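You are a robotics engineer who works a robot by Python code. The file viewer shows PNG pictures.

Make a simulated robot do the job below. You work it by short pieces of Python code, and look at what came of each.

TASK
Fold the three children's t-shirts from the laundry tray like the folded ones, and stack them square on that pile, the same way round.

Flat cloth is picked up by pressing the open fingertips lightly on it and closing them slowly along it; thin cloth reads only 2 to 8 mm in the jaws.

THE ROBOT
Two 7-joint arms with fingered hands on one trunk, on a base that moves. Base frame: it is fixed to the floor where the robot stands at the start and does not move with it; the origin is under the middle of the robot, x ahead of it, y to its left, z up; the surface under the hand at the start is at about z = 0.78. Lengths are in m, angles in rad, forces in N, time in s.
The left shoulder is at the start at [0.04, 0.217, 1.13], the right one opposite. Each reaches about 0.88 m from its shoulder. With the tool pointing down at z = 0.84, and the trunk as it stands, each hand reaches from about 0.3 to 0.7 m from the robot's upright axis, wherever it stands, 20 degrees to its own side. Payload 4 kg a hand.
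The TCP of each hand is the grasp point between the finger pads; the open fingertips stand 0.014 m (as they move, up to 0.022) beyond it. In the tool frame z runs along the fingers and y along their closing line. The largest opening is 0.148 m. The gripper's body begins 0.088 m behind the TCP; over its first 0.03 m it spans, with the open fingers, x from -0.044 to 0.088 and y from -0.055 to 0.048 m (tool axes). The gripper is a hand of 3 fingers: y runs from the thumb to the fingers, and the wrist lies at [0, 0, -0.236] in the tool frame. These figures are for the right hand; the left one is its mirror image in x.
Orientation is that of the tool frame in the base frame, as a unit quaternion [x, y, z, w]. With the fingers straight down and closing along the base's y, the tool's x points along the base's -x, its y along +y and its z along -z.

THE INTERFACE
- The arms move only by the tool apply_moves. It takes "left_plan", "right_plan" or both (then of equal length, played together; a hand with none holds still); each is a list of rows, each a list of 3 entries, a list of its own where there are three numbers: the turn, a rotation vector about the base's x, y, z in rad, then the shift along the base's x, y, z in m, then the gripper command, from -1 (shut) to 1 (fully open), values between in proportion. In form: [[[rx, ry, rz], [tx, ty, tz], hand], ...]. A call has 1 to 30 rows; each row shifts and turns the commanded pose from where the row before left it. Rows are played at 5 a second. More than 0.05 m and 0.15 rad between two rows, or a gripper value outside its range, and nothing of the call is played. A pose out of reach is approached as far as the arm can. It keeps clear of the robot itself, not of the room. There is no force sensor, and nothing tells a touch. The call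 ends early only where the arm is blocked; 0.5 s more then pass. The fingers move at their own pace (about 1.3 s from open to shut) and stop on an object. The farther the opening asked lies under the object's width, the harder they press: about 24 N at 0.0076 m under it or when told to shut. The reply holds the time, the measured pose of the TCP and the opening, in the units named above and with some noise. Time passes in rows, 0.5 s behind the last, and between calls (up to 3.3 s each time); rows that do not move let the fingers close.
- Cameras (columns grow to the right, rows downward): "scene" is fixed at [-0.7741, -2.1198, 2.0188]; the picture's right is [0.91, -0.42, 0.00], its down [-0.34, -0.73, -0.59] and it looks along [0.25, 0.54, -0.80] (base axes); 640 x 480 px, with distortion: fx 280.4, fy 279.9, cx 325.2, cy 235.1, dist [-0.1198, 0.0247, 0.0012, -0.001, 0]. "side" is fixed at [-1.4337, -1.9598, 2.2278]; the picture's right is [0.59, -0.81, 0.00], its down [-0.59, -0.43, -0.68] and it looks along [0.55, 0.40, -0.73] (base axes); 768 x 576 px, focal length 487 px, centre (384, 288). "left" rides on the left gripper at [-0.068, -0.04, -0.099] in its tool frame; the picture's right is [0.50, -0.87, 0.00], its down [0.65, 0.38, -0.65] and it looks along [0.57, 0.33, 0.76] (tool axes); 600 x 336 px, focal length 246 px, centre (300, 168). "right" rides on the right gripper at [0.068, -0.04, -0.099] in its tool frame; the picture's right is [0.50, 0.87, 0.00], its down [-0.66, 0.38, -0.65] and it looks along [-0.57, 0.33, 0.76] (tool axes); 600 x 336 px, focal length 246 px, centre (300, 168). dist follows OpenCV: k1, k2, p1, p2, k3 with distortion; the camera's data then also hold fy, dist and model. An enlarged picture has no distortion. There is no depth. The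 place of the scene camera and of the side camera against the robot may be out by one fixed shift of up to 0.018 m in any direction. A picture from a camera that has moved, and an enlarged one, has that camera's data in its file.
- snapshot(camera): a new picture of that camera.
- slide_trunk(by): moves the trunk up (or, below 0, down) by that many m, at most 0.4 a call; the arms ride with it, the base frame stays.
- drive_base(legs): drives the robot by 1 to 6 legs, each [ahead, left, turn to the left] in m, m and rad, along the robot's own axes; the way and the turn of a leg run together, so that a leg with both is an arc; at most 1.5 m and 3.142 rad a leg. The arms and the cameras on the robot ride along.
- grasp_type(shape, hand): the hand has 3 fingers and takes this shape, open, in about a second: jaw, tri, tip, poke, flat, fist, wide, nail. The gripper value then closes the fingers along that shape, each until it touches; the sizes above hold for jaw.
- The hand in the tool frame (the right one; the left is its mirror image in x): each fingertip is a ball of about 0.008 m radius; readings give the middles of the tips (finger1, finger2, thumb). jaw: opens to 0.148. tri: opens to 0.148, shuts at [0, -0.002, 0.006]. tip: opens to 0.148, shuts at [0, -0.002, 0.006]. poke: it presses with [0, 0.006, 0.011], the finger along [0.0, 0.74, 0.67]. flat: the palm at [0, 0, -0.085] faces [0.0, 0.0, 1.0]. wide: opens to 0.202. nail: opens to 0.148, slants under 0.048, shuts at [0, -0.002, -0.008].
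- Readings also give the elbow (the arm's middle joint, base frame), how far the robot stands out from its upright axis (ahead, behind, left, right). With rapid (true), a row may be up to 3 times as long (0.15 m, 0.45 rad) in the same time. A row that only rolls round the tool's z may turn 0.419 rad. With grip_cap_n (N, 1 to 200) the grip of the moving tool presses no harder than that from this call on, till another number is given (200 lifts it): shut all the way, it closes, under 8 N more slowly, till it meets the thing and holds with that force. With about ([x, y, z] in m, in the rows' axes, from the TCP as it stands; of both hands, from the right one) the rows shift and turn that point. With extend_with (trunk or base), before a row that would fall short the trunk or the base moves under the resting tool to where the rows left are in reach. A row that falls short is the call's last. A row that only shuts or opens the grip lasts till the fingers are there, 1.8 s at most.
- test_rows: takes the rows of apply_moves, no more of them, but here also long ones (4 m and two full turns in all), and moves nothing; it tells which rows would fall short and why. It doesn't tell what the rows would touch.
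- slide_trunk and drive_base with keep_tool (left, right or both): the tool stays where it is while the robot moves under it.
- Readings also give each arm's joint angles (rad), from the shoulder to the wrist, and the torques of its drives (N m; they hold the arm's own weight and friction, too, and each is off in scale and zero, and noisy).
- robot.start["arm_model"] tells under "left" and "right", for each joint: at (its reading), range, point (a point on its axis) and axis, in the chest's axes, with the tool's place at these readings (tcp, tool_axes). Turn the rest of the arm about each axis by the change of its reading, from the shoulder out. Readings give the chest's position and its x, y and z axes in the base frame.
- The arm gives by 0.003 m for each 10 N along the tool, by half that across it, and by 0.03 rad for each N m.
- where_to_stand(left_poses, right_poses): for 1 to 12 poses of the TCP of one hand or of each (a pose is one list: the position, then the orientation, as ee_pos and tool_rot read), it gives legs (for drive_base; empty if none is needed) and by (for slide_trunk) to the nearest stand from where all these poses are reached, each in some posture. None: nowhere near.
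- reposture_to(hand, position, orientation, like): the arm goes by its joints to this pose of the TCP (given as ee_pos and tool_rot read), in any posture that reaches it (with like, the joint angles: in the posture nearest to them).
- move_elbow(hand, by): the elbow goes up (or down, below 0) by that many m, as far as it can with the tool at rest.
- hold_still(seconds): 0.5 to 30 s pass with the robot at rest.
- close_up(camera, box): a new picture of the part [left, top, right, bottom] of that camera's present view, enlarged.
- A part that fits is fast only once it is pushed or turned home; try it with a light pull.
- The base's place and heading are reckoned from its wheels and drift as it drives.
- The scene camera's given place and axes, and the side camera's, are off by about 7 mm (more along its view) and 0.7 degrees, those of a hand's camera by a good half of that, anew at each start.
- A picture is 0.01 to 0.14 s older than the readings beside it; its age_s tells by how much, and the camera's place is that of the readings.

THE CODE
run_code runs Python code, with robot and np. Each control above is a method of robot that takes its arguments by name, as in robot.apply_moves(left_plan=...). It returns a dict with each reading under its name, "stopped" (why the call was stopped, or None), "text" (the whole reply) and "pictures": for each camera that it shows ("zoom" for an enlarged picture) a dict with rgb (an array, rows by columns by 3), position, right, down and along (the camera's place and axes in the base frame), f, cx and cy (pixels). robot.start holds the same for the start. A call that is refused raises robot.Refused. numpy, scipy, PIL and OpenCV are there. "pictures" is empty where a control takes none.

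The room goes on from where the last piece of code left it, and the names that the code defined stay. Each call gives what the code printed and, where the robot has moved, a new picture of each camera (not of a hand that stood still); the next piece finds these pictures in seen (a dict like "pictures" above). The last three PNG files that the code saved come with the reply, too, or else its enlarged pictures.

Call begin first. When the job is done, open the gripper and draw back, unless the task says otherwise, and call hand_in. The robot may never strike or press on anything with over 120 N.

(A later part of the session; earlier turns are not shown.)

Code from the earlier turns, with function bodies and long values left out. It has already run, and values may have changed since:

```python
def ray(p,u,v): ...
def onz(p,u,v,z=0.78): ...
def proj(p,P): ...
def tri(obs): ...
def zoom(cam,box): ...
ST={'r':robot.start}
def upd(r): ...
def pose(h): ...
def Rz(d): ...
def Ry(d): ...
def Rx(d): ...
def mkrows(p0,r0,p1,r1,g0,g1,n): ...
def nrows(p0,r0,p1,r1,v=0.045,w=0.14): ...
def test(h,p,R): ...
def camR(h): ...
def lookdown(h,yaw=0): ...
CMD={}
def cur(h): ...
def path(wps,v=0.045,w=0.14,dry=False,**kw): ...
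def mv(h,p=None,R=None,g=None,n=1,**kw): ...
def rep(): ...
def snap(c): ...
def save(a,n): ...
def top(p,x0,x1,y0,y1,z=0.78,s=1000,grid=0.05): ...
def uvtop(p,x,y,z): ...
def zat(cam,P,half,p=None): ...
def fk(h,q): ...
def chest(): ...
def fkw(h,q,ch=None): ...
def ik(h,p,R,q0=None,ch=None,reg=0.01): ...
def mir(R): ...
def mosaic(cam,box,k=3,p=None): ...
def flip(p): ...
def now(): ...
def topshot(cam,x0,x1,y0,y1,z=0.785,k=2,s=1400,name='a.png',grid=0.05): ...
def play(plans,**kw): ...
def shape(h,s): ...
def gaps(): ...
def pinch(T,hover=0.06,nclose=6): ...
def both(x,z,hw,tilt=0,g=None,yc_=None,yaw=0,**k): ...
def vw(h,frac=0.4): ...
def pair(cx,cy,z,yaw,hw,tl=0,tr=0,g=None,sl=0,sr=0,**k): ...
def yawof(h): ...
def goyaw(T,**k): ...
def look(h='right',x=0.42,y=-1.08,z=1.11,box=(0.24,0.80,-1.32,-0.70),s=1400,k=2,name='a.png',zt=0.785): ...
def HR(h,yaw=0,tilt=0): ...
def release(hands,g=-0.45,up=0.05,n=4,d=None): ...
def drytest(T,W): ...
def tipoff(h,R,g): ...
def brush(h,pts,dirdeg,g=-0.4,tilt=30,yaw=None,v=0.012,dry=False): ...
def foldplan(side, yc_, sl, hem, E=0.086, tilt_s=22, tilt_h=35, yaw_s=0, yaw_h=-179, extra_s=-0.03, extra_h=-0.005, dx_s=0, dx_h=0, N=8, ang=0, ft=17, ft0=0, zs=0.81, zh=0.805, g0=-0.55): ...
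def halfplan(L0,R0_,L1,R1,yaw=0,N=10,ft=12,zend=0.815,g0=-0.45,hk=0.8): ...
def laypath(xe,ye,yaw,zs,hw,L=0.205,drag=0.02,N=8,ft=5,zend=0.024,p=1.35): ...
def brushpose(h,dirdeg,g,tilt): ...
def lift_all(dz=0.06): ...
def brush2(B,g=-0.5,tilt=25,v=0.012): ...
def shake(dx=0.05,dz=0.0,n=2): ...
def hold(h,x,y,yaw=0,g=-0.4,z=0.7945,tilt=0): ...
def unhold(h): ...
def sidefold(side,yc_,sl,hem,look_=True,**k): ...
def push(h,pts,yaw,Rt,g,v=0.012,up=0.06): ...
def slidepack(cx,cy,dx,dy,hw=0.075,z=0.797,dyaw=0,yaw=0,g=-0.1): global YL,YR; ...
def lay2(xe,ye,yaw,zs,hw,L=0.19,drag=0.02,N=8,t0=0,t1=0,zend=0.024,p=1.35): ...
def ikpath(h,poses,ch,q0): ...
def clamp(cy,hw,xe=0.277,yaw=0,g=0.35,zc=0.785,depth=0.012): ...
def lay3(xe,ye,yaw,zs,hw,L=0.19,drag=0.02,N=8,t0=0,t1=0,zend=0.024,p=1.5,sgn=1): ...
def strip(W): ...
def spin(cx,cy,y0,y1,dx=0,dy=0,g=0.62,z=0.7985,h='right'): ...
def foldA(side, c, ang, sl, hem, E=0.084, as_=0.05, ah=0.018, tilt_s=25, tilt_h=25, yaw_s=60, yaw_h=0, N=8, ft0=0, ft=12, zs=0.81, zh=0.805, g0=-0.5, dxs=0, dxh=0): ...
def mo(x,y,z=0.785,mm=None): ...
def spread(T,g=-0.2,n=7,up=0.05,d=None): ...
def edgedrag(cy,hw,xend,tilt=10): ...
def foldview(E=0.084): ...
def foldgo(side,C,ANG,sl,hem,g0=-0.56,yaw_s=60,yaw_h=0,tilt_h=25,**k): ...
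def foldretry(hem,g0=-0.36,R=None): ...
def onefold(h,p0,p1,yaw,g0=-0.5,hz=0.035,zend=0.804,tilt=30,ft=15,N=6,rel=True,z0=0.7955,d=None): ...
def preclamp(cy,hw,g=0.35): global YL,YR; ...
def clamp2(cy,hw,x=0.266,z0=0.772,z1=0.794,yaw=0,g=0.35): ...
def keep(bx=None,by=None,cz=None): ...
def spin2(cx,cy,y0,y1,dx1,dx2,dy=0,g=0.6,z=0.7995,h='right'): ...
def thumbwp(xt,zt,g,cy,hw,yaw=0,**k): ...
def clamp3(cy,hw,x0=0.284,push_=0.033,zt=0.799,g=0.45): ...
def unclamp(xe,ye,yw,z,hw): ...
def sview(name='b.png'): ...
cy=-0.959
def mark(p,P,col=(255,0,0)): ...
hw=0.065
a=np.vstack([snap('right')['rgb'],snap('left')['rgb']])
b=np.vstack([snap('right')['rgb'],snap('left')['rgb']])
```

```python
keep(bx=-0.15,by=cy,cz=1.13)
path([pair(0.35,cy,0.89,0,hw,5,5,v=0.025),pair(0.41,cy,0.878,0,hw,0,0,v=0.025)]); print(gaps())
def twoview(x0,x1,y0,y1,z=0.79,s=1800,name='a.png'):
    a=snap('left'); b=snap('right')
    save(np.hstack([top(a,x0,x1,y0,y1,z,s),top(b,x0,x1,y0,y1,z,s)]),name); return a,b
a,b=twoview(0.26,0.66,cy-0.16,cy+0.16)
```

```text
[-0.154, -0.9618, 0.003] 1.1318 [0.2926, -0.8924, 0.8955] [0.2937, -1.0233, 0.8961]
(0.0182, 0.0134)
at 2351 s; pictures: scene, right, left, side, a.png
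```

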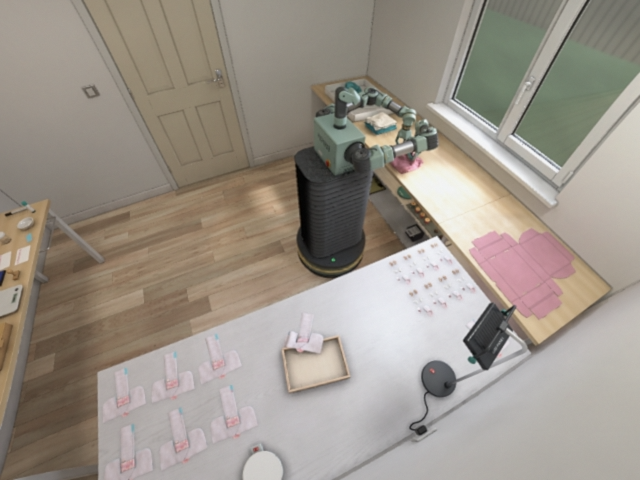

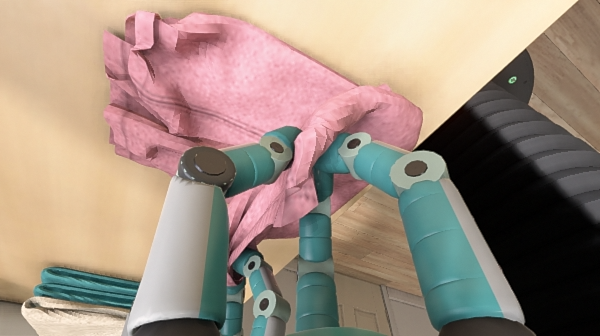

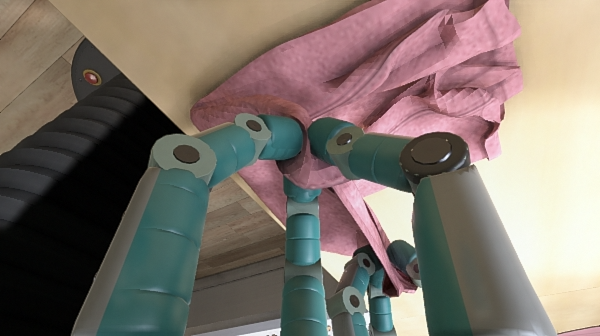

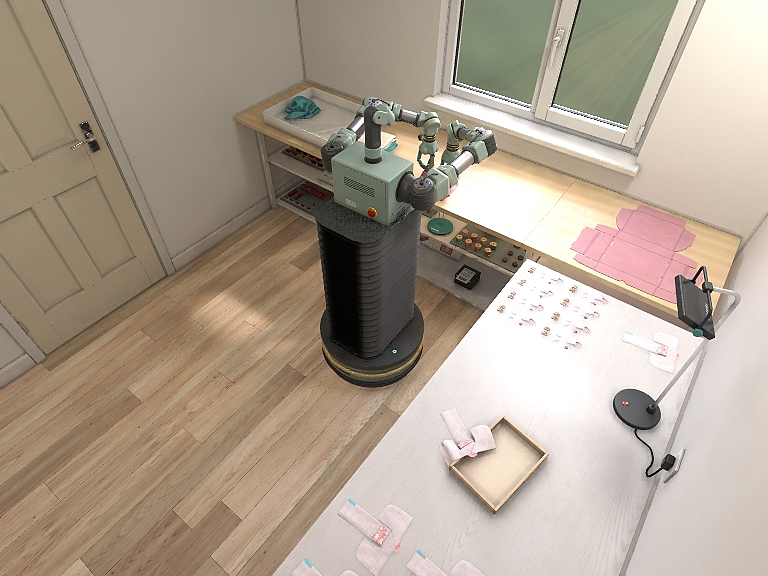

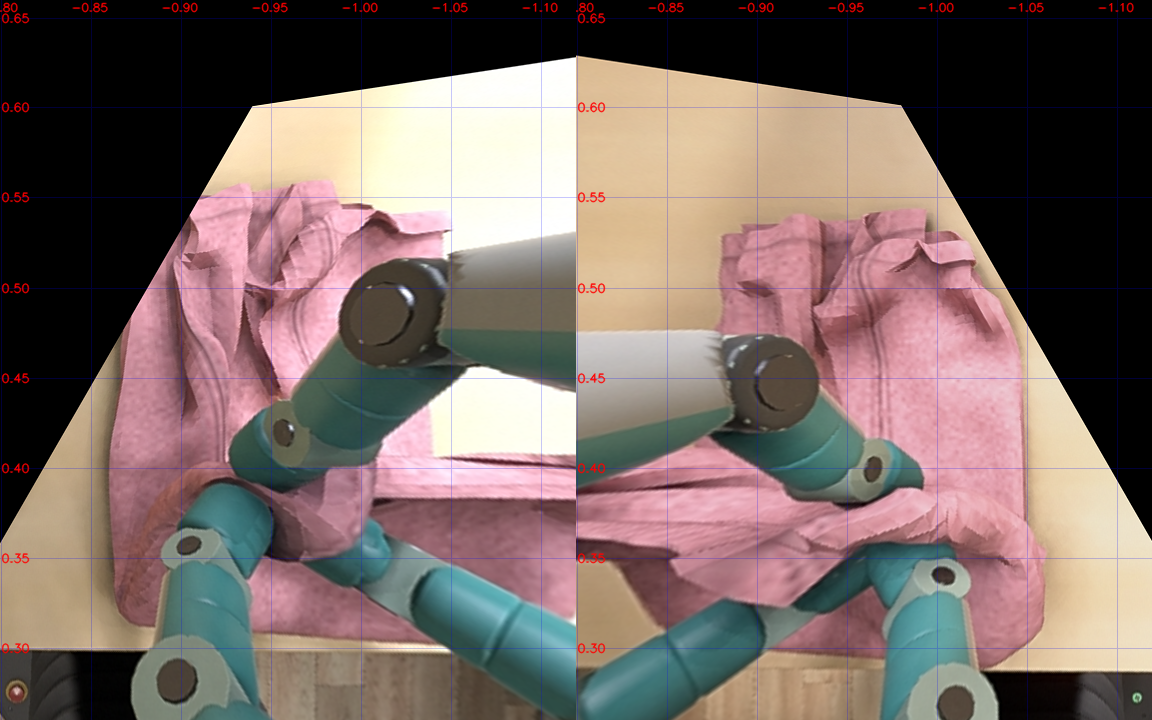

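```python
cy=-0.957
path([pair(0.435,cy,0.860,0,hw,0,0,v=0.02)])
upd(robot.drive_base(legs=[[0.06,0,0]])); CMD.clear()
keep(bx=0.0)
path([pair(0.52,cy,0.838,0,hw,-15,-15,v=0.02)]); print(gaps())
a,b=twoview(0.26,0.66,cy-0.16,cy+0.16)
save(zoom('scene',[380,130,450,182]),'b.png')
```

```text
[0.0001, -0.96, 0.002] 1.1305 [0.4956, -0.8947, 0.8592] [0.4938, -1.0226, 0.8588]
(0.0179, 0.0134)
at 2358 s; pictures: scene, right, left, side, a.png, b.png
```

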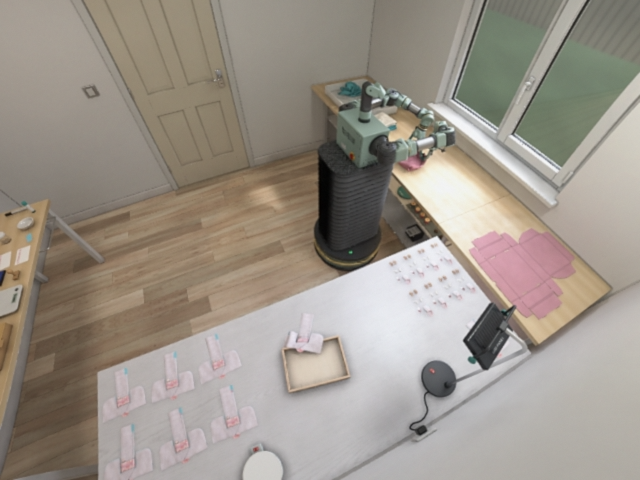

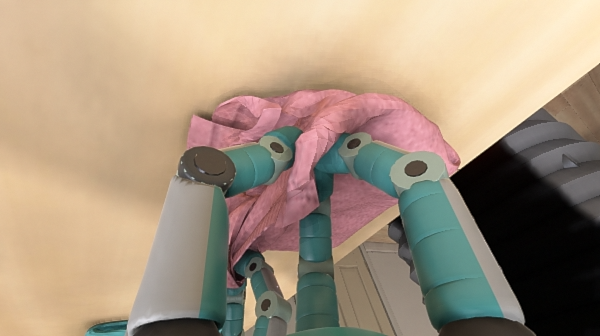

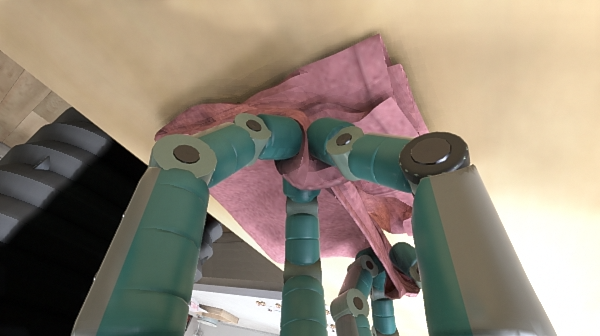

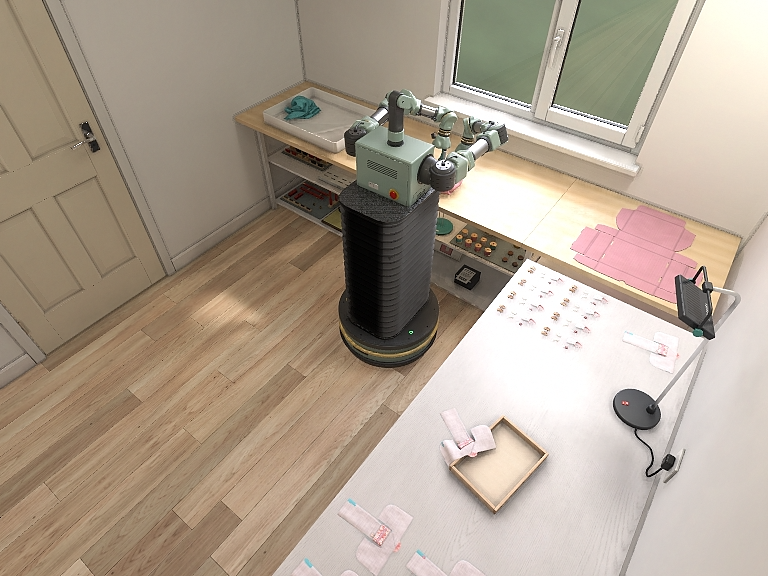

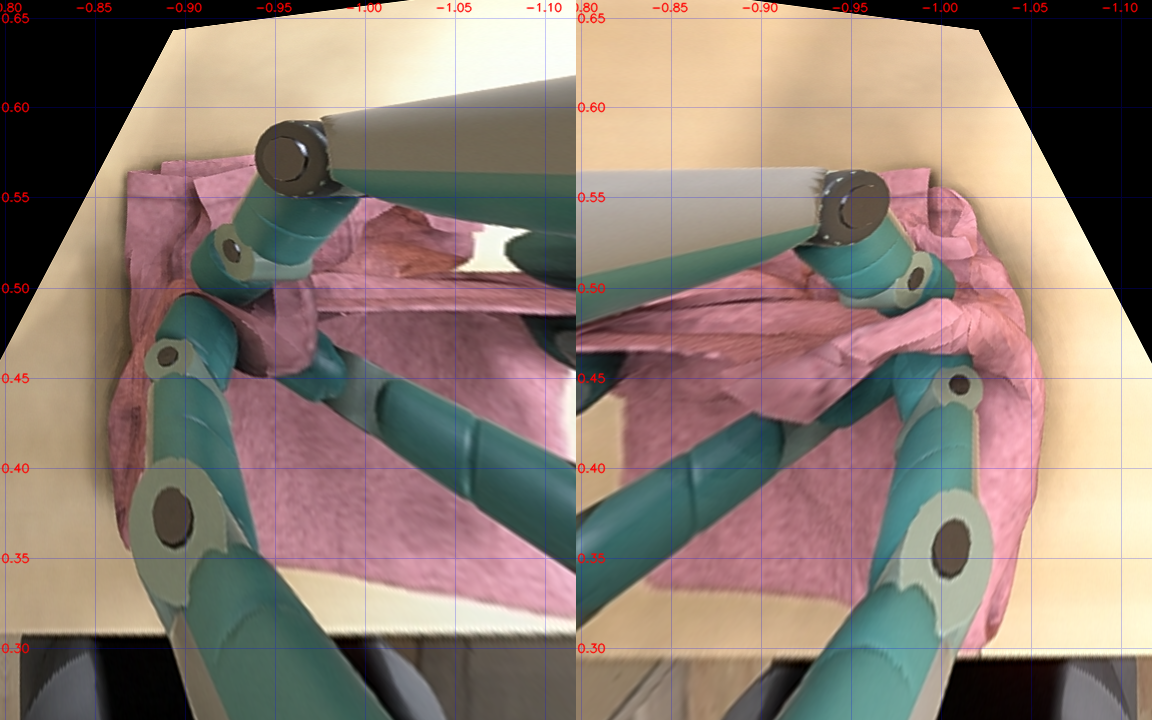

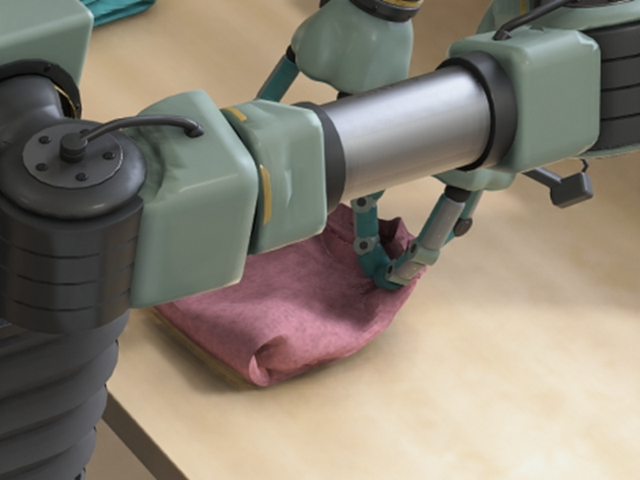

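```python
path([pair(0.553,cy,0.826,0,hw,-25,-25,v=0.015)]); print(gaps(),ST['r']['left_ee_pos'],ST['r']['right_ee_pos'])
a,b=twoview(0.30,0.66,cy-0.16,cy+0.16)
save(zoom('scene',[380,130,450,182]),'b.png')
```

```text
(0.0179, 0.0134) [0.5525, -0.89, 0.8253] [0.5538, -1.0214, 0.8257]
at 2360 s; pictures: scene, right, left, side, a.png, b.png
```

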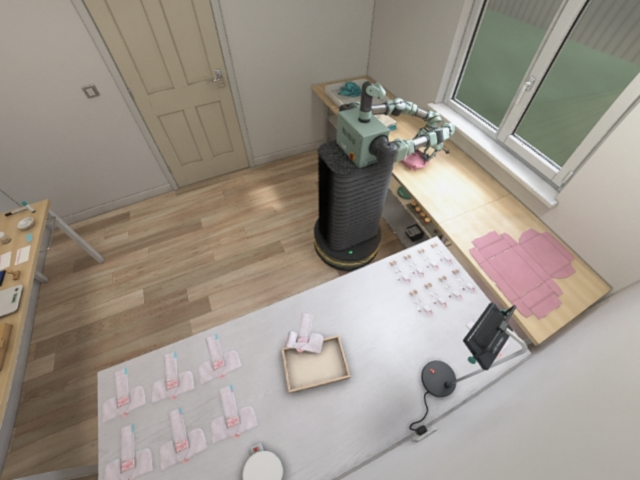

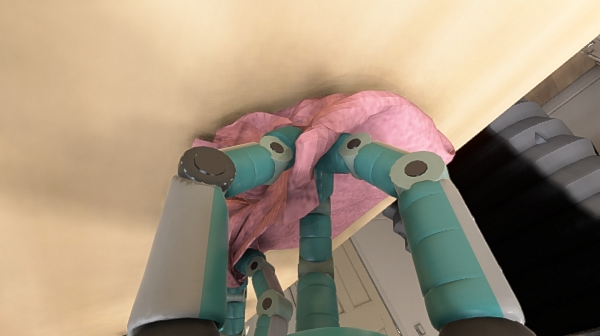

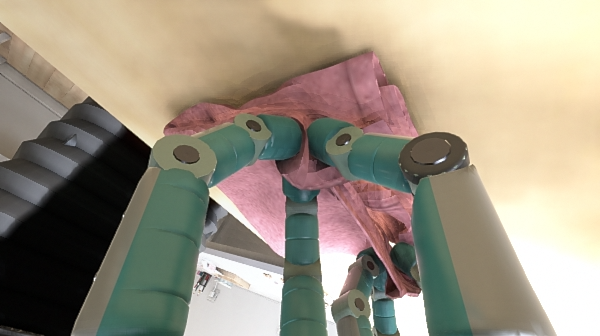

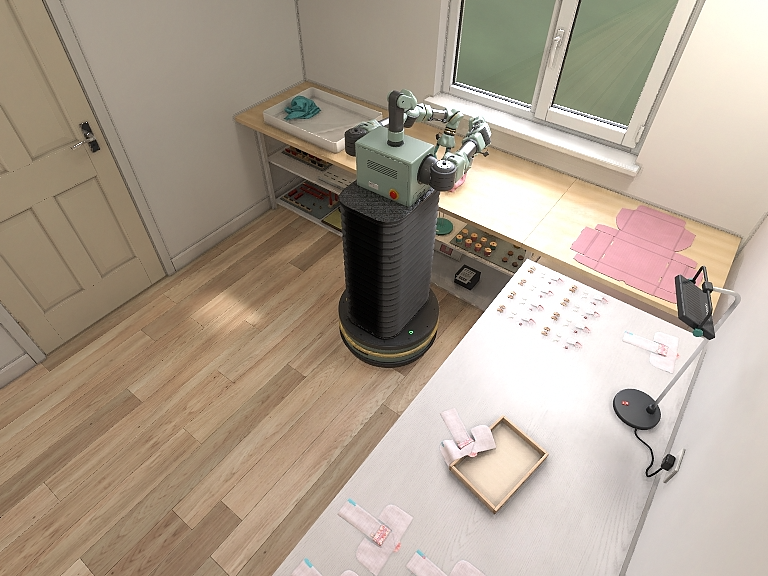

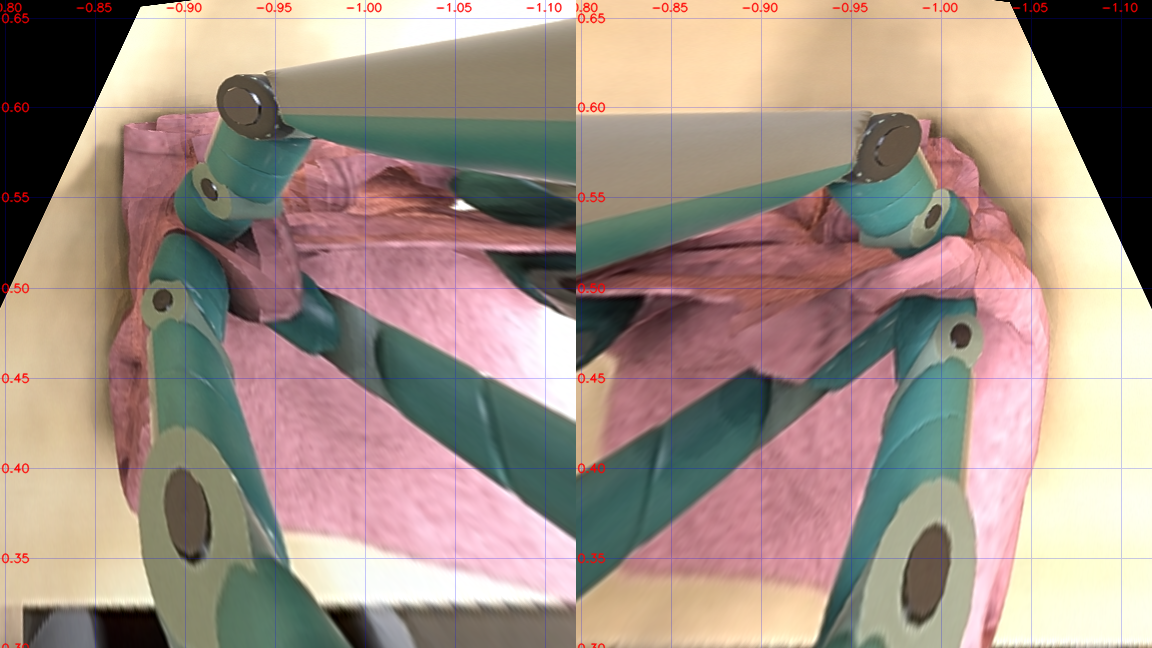

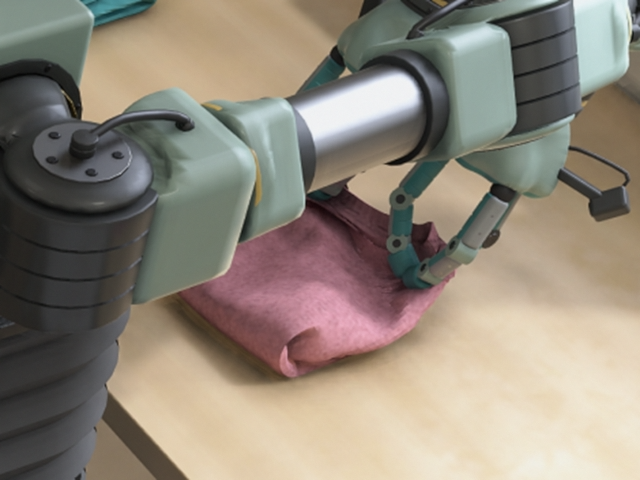

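```python
path([pair(0.54,cy,0.878,0,hw,-20,-20,v=0.02),pair(0.568,cy,0.876,0,hw,-22,-22,v=0.012),pair(0.578,cy,0.85,0,hw,-25,-25,v=0.015),pair(0.58,cy,0.826,0,hw,-25,-25,v=0.015)]); print(gaps(),ST['r']['left_ee_pos'],ST['r']['right_ee_pos'])
a,b=twoview(0.30,0.68,cy-0.16,cy+0.16)
save(zoom('scene',[380,130,450,182]),'b.png')
```

```text
!! ['left hand out of reach, approached as far as the arm can: row 8 (row 8: the arm is stretched; short by 0.007 m and 0.017 rad)', 'right hand out of reach, approached as far as the arm can: row 8 (row 8: the arm is stretched; short by 0.01 m and 0.017 rad)']
(0.0175, 0.0134) [0.5759, -0.893, 0.8563] [0.5757, -1.0197, 0.8585]
at 2363 s; pictures: scene, right, left, side, a.png, b.png
```

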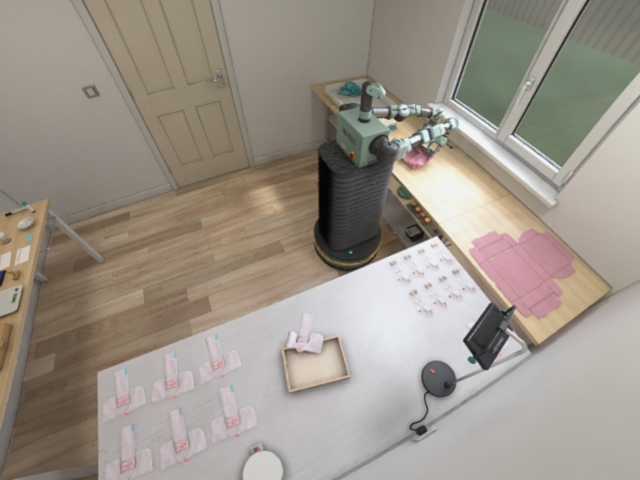

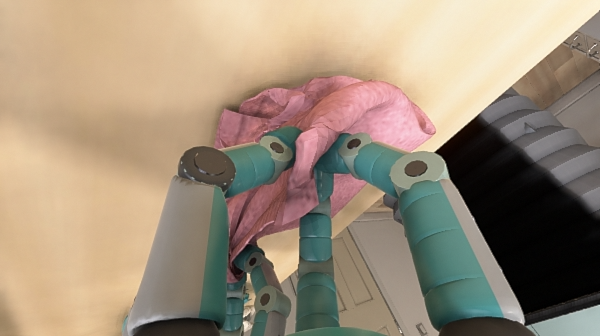

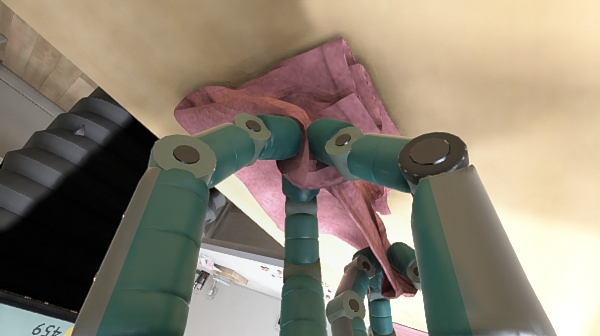

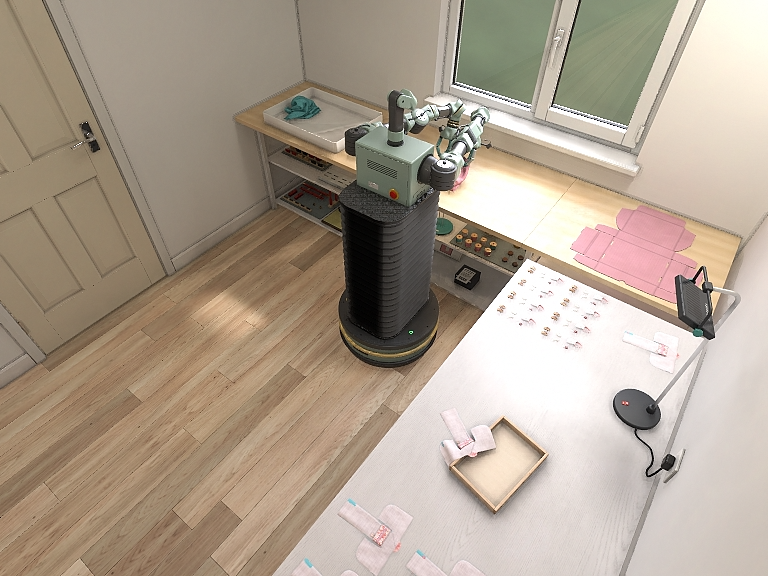

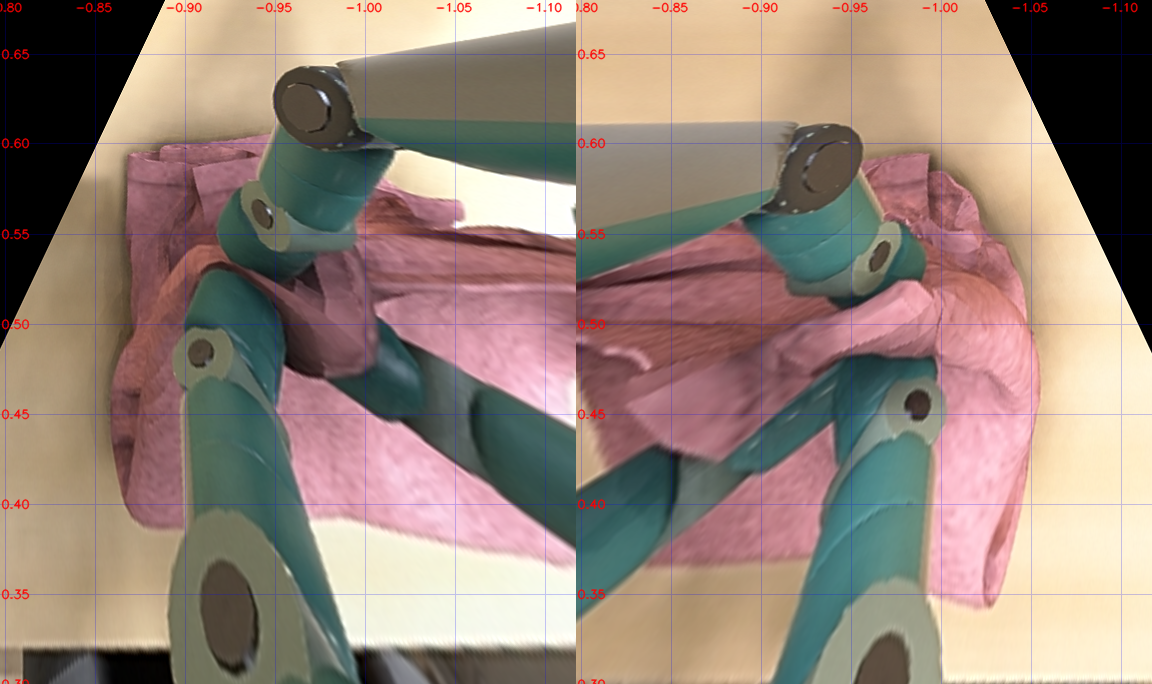

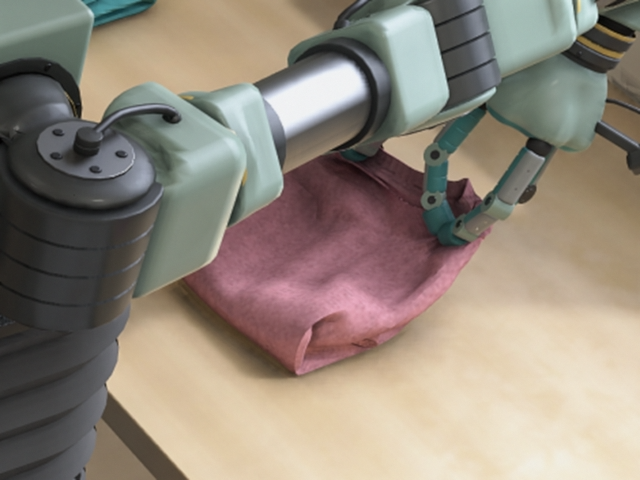

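```python
W=[pair(0.578,cy,0.84,0,hw,-18,-18,v=0.012),pair(0.579,cy,0.821,0,hw,-16,-16,v=0.012),
   pair(0.579,cy,0.821,0,hw,-16,-16,g=-0.6,n=4),pair(0.579,cy,0.821,0,hw,-16,-16,n=2),
   pair(0.594,cy,0.835,0,hw,-10,-10,v=0.01),pair(0.606,cy,0.86,0,hw,-6,-6,v=0.015),pair(0.606,cy,0.90,0,hw,0,0,v=0.025)]
t=path(W,dry=True); print(t[:400])
if 'short' not in t:
    path(W[:4]); a=np.vstack([snap('right')['rgb'],snap('left')['rgb']]); path(W[4:]); b=np.vstack([snap('right')['rgb'],snap('left')['rgb']])
    save(np.hstack([a,b]),'a.png'); save(zoom('scene',[380,130,450,182]),'b.png')
```

```text
every row is in reach
left fingertips at the last pose, as now bent (base frame): [[0.599, -0.882, 0.899], [0.597, -0.9, 0.898], [0.613, -0.891, 0.899]]
right fingertips at the last pose, as now bent (base frame): [[0.599, -1.026, 0.898], [0.599, -1.018, 0.898], [0.615, -1.022, 0.896]]
at 2369 s; pictures: scene, right, left, side, a.png, b.png
```

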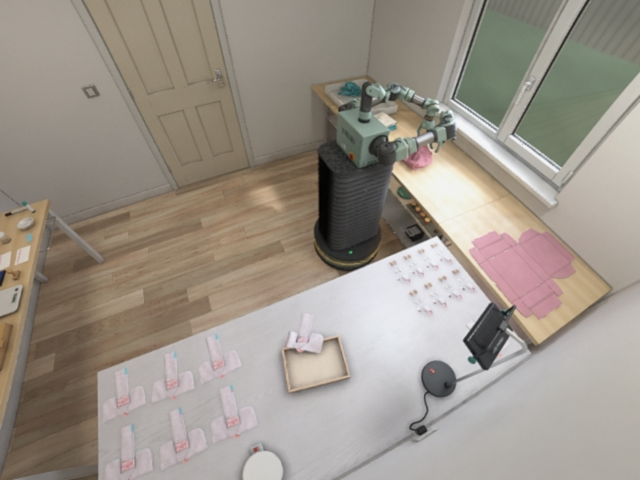

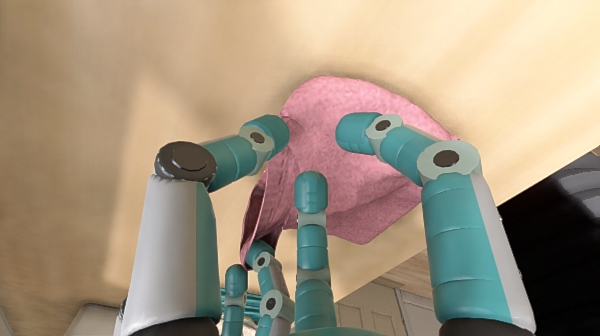

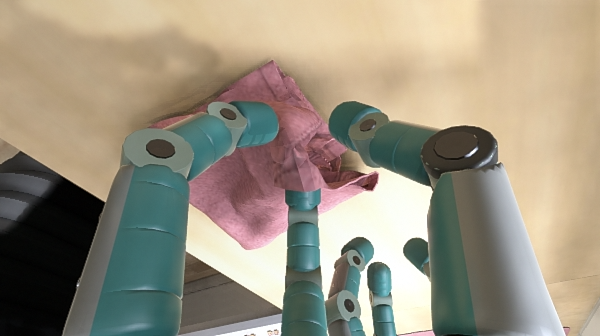

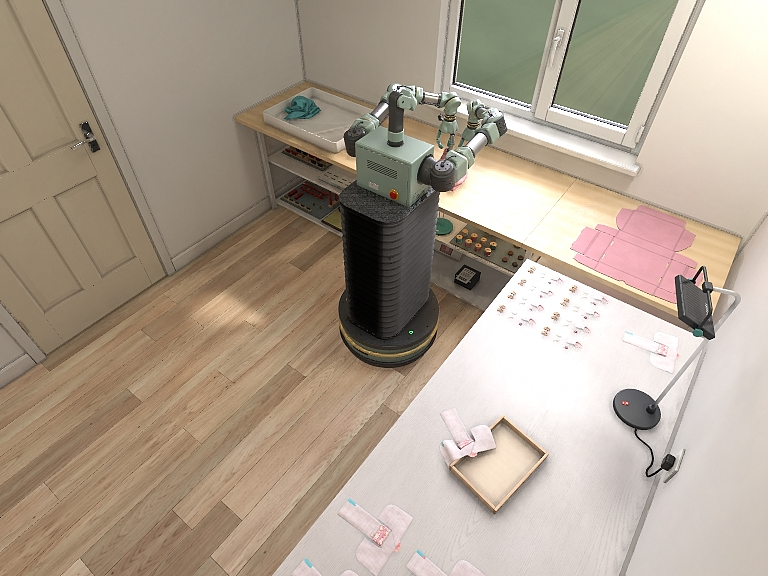

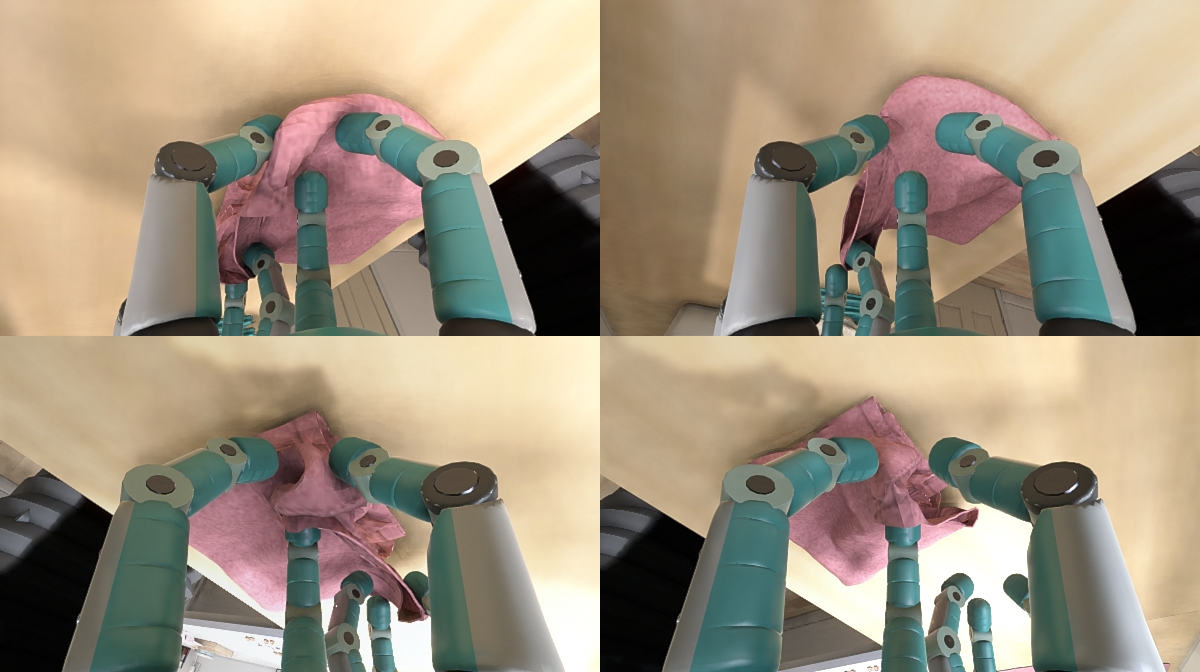

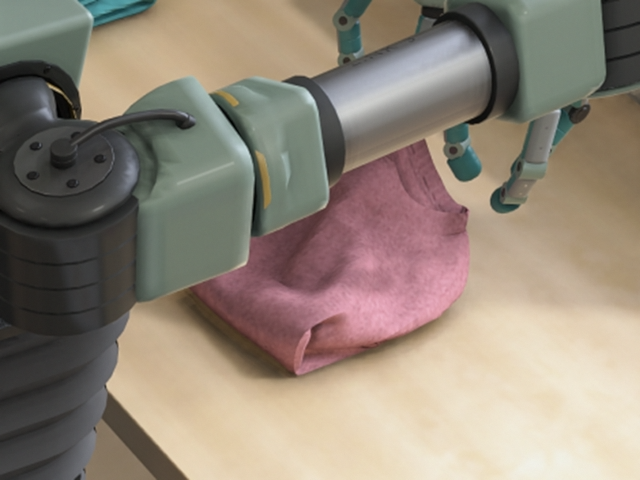

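```python
print(ST['r']['left_ee_pos'],ST['r']['left_fingertips'],gaps())
save(zoom('right',[200,150,340,310])['rgb'],'a.png'); save(zoom('left',[220,80,400,240])['rgb'],'b.png'); save(zoom('side',[425,125,485,185])['rgb'],'c.png')
```

```text
[0.6024, -0.8904, 0.9005] [[-0.0203, 0.0121, 0.0059], [0.0204, 0.0119, 0.0056], [0.0, -0.023, 0.0062]] (0.0279, 0.0277)
at 2369 s; pictures: a.png, b.png, c.png
```

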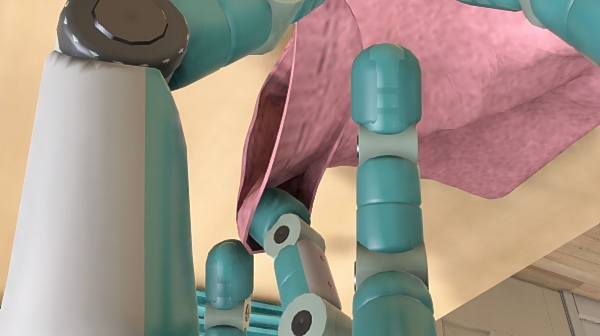

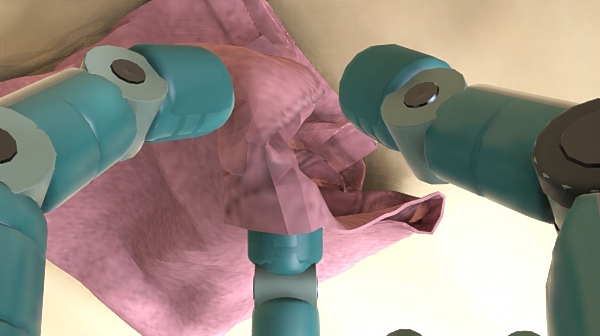

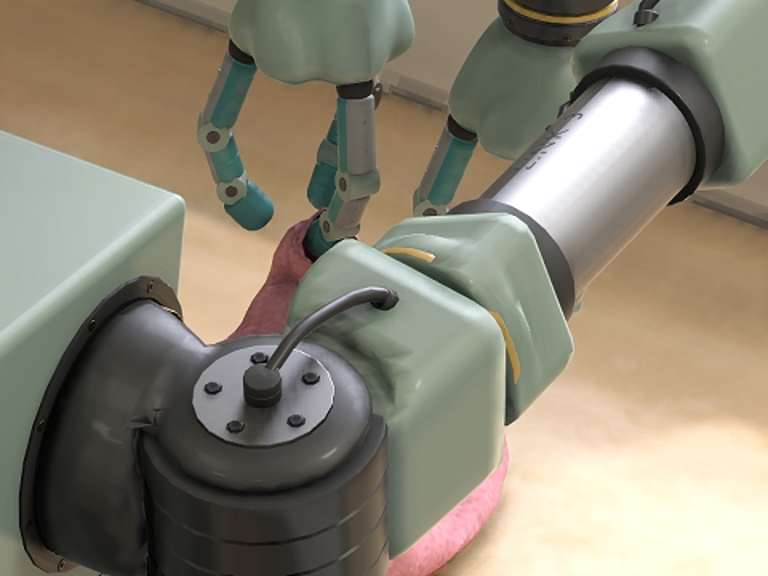

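```python
path([{'right':([0.58,-1.10,0.93],None,None),'v':0.03}])
RLf=cur('left')[1]
path([{'left':([0.592,-0.892,0.848],None,None),'v':0.02},{'left':([0.605,-0.902,0.848],None,0.1),'n':6},{'left':([0.615,-0.91,0.865],None,0.1),'v':0.01},{'left':([0.615,-0.912,0.90],None,0.1),'v':0.015}])
save(np.vstack([snap('right')['rgb'],snap('left')['rgb']]),'a.png'); save(zoom('scene',[380,130,450,182]),'b.png')
```

```text
at 2375 s; pictures: scene, right, left, side, a.png, b.png
```

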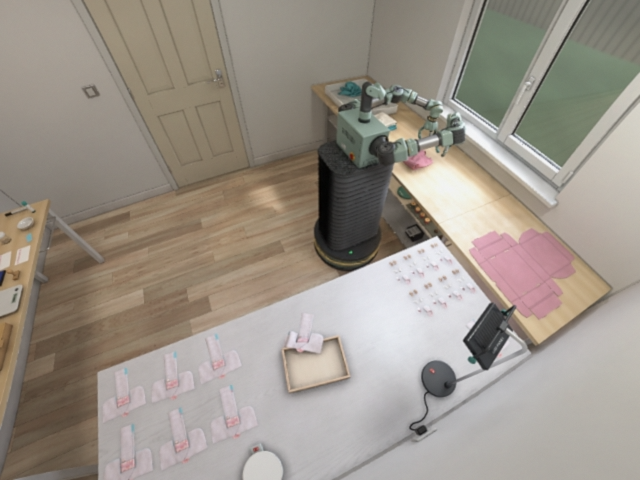

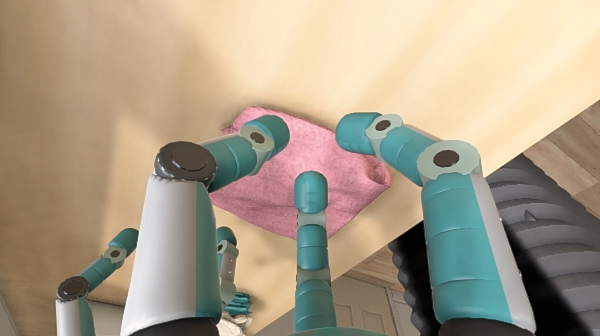

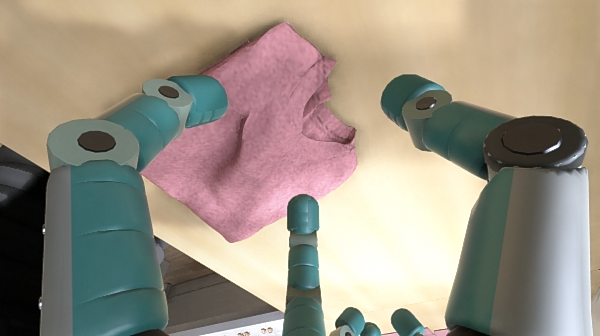

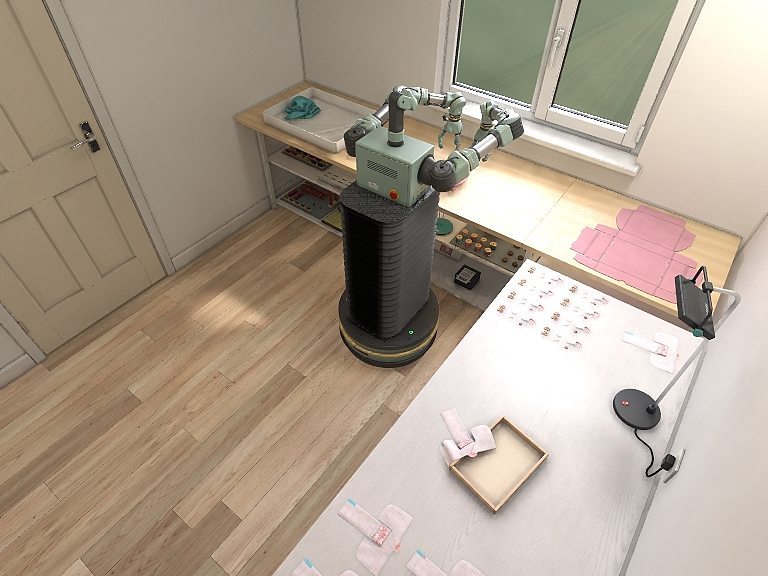

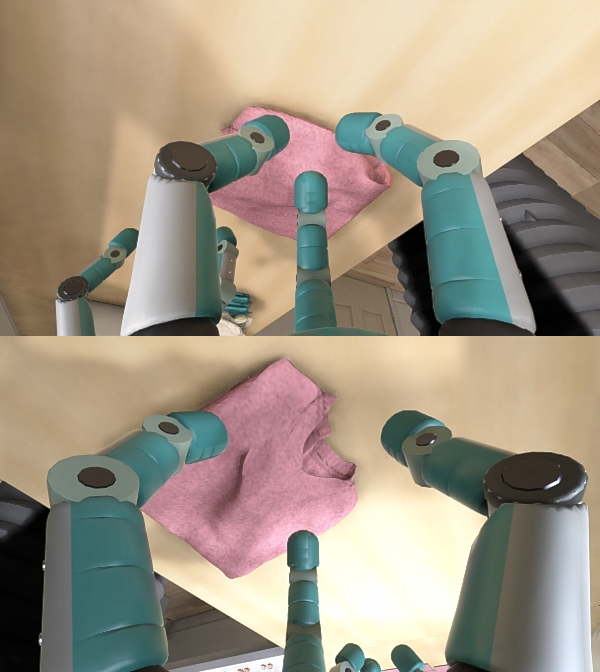

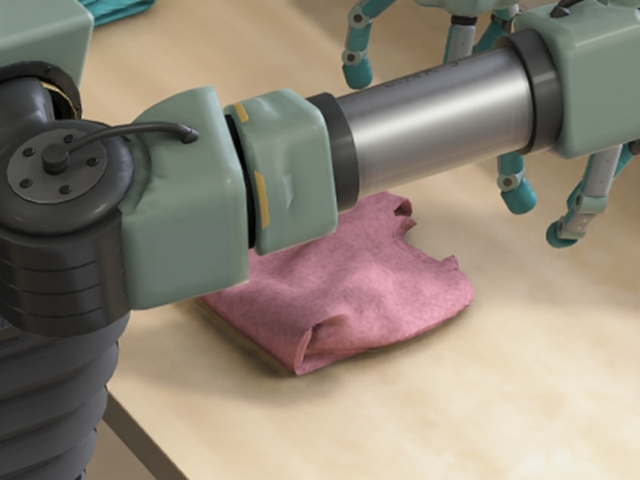

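```python
path([{'left':([0.56,-0.85,1.0],None,None),'right':([0.56,-1.10,1.0],None,None)}])
bx,by,bh=ST['r']['robot x, y, heading']
upd(robot.drive_base(legs=[[-0.08-bx,0,-bh]])); CMD.clear()
upd(robot.slide_trunk(by=float(1.18-ST['r']['chest position'][2]))); CMD.clear()
m=look(x=0.40,y=-1.03,box=(0.26,0.68,-1.14,-0.78),s=2400,zt=0.80)
```

```text
at 2384 s; pictures: scene, right, left, side, a.png
```

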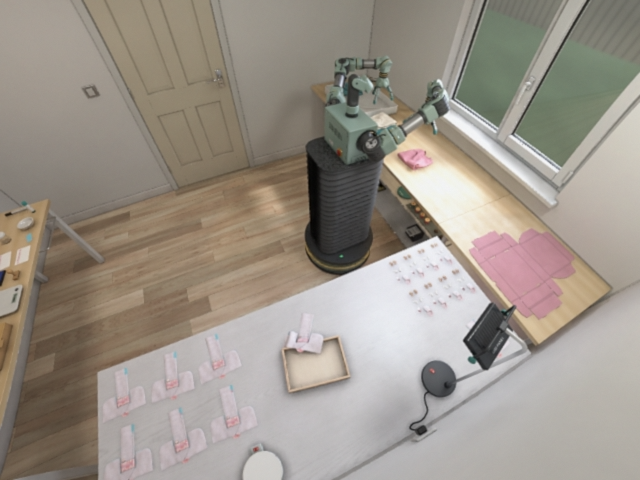

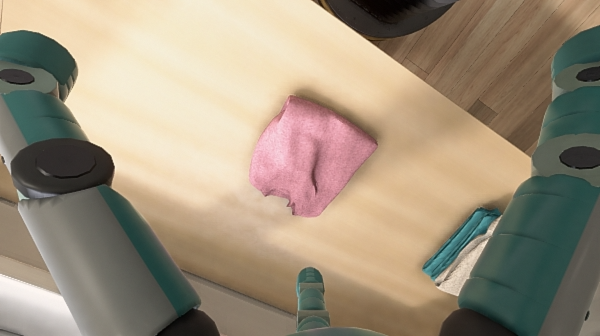

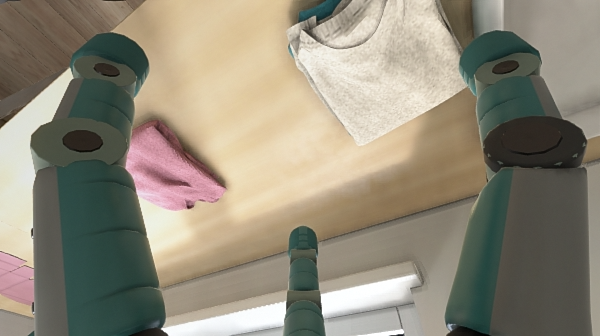

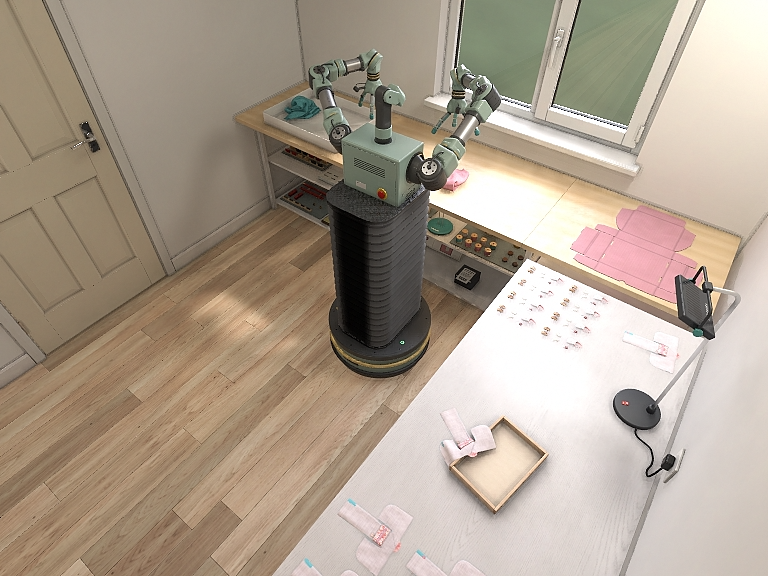

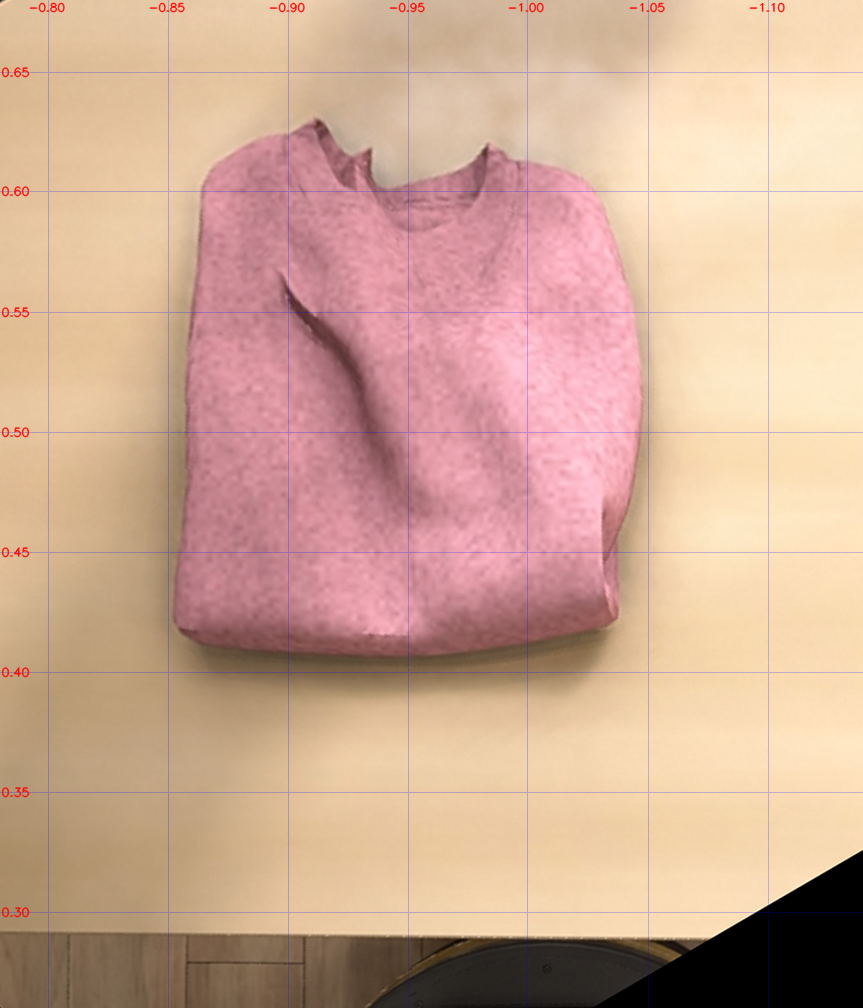

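```python
print(spin2(0.508,-0.954,30,212,-0.06,-0.065))
goyaw({'right':([0.40,-1.0,1.0],100,None,0.6)})
m=look(x=0.38,y=-1.03,box=(0.20,0.62,-1.14,-0.78),s=2400,zt=0.80)
```

```text
[0.508, -0.9541, 0.802]
True
at 2405 s; pictures: scene, right, side, a.png
```

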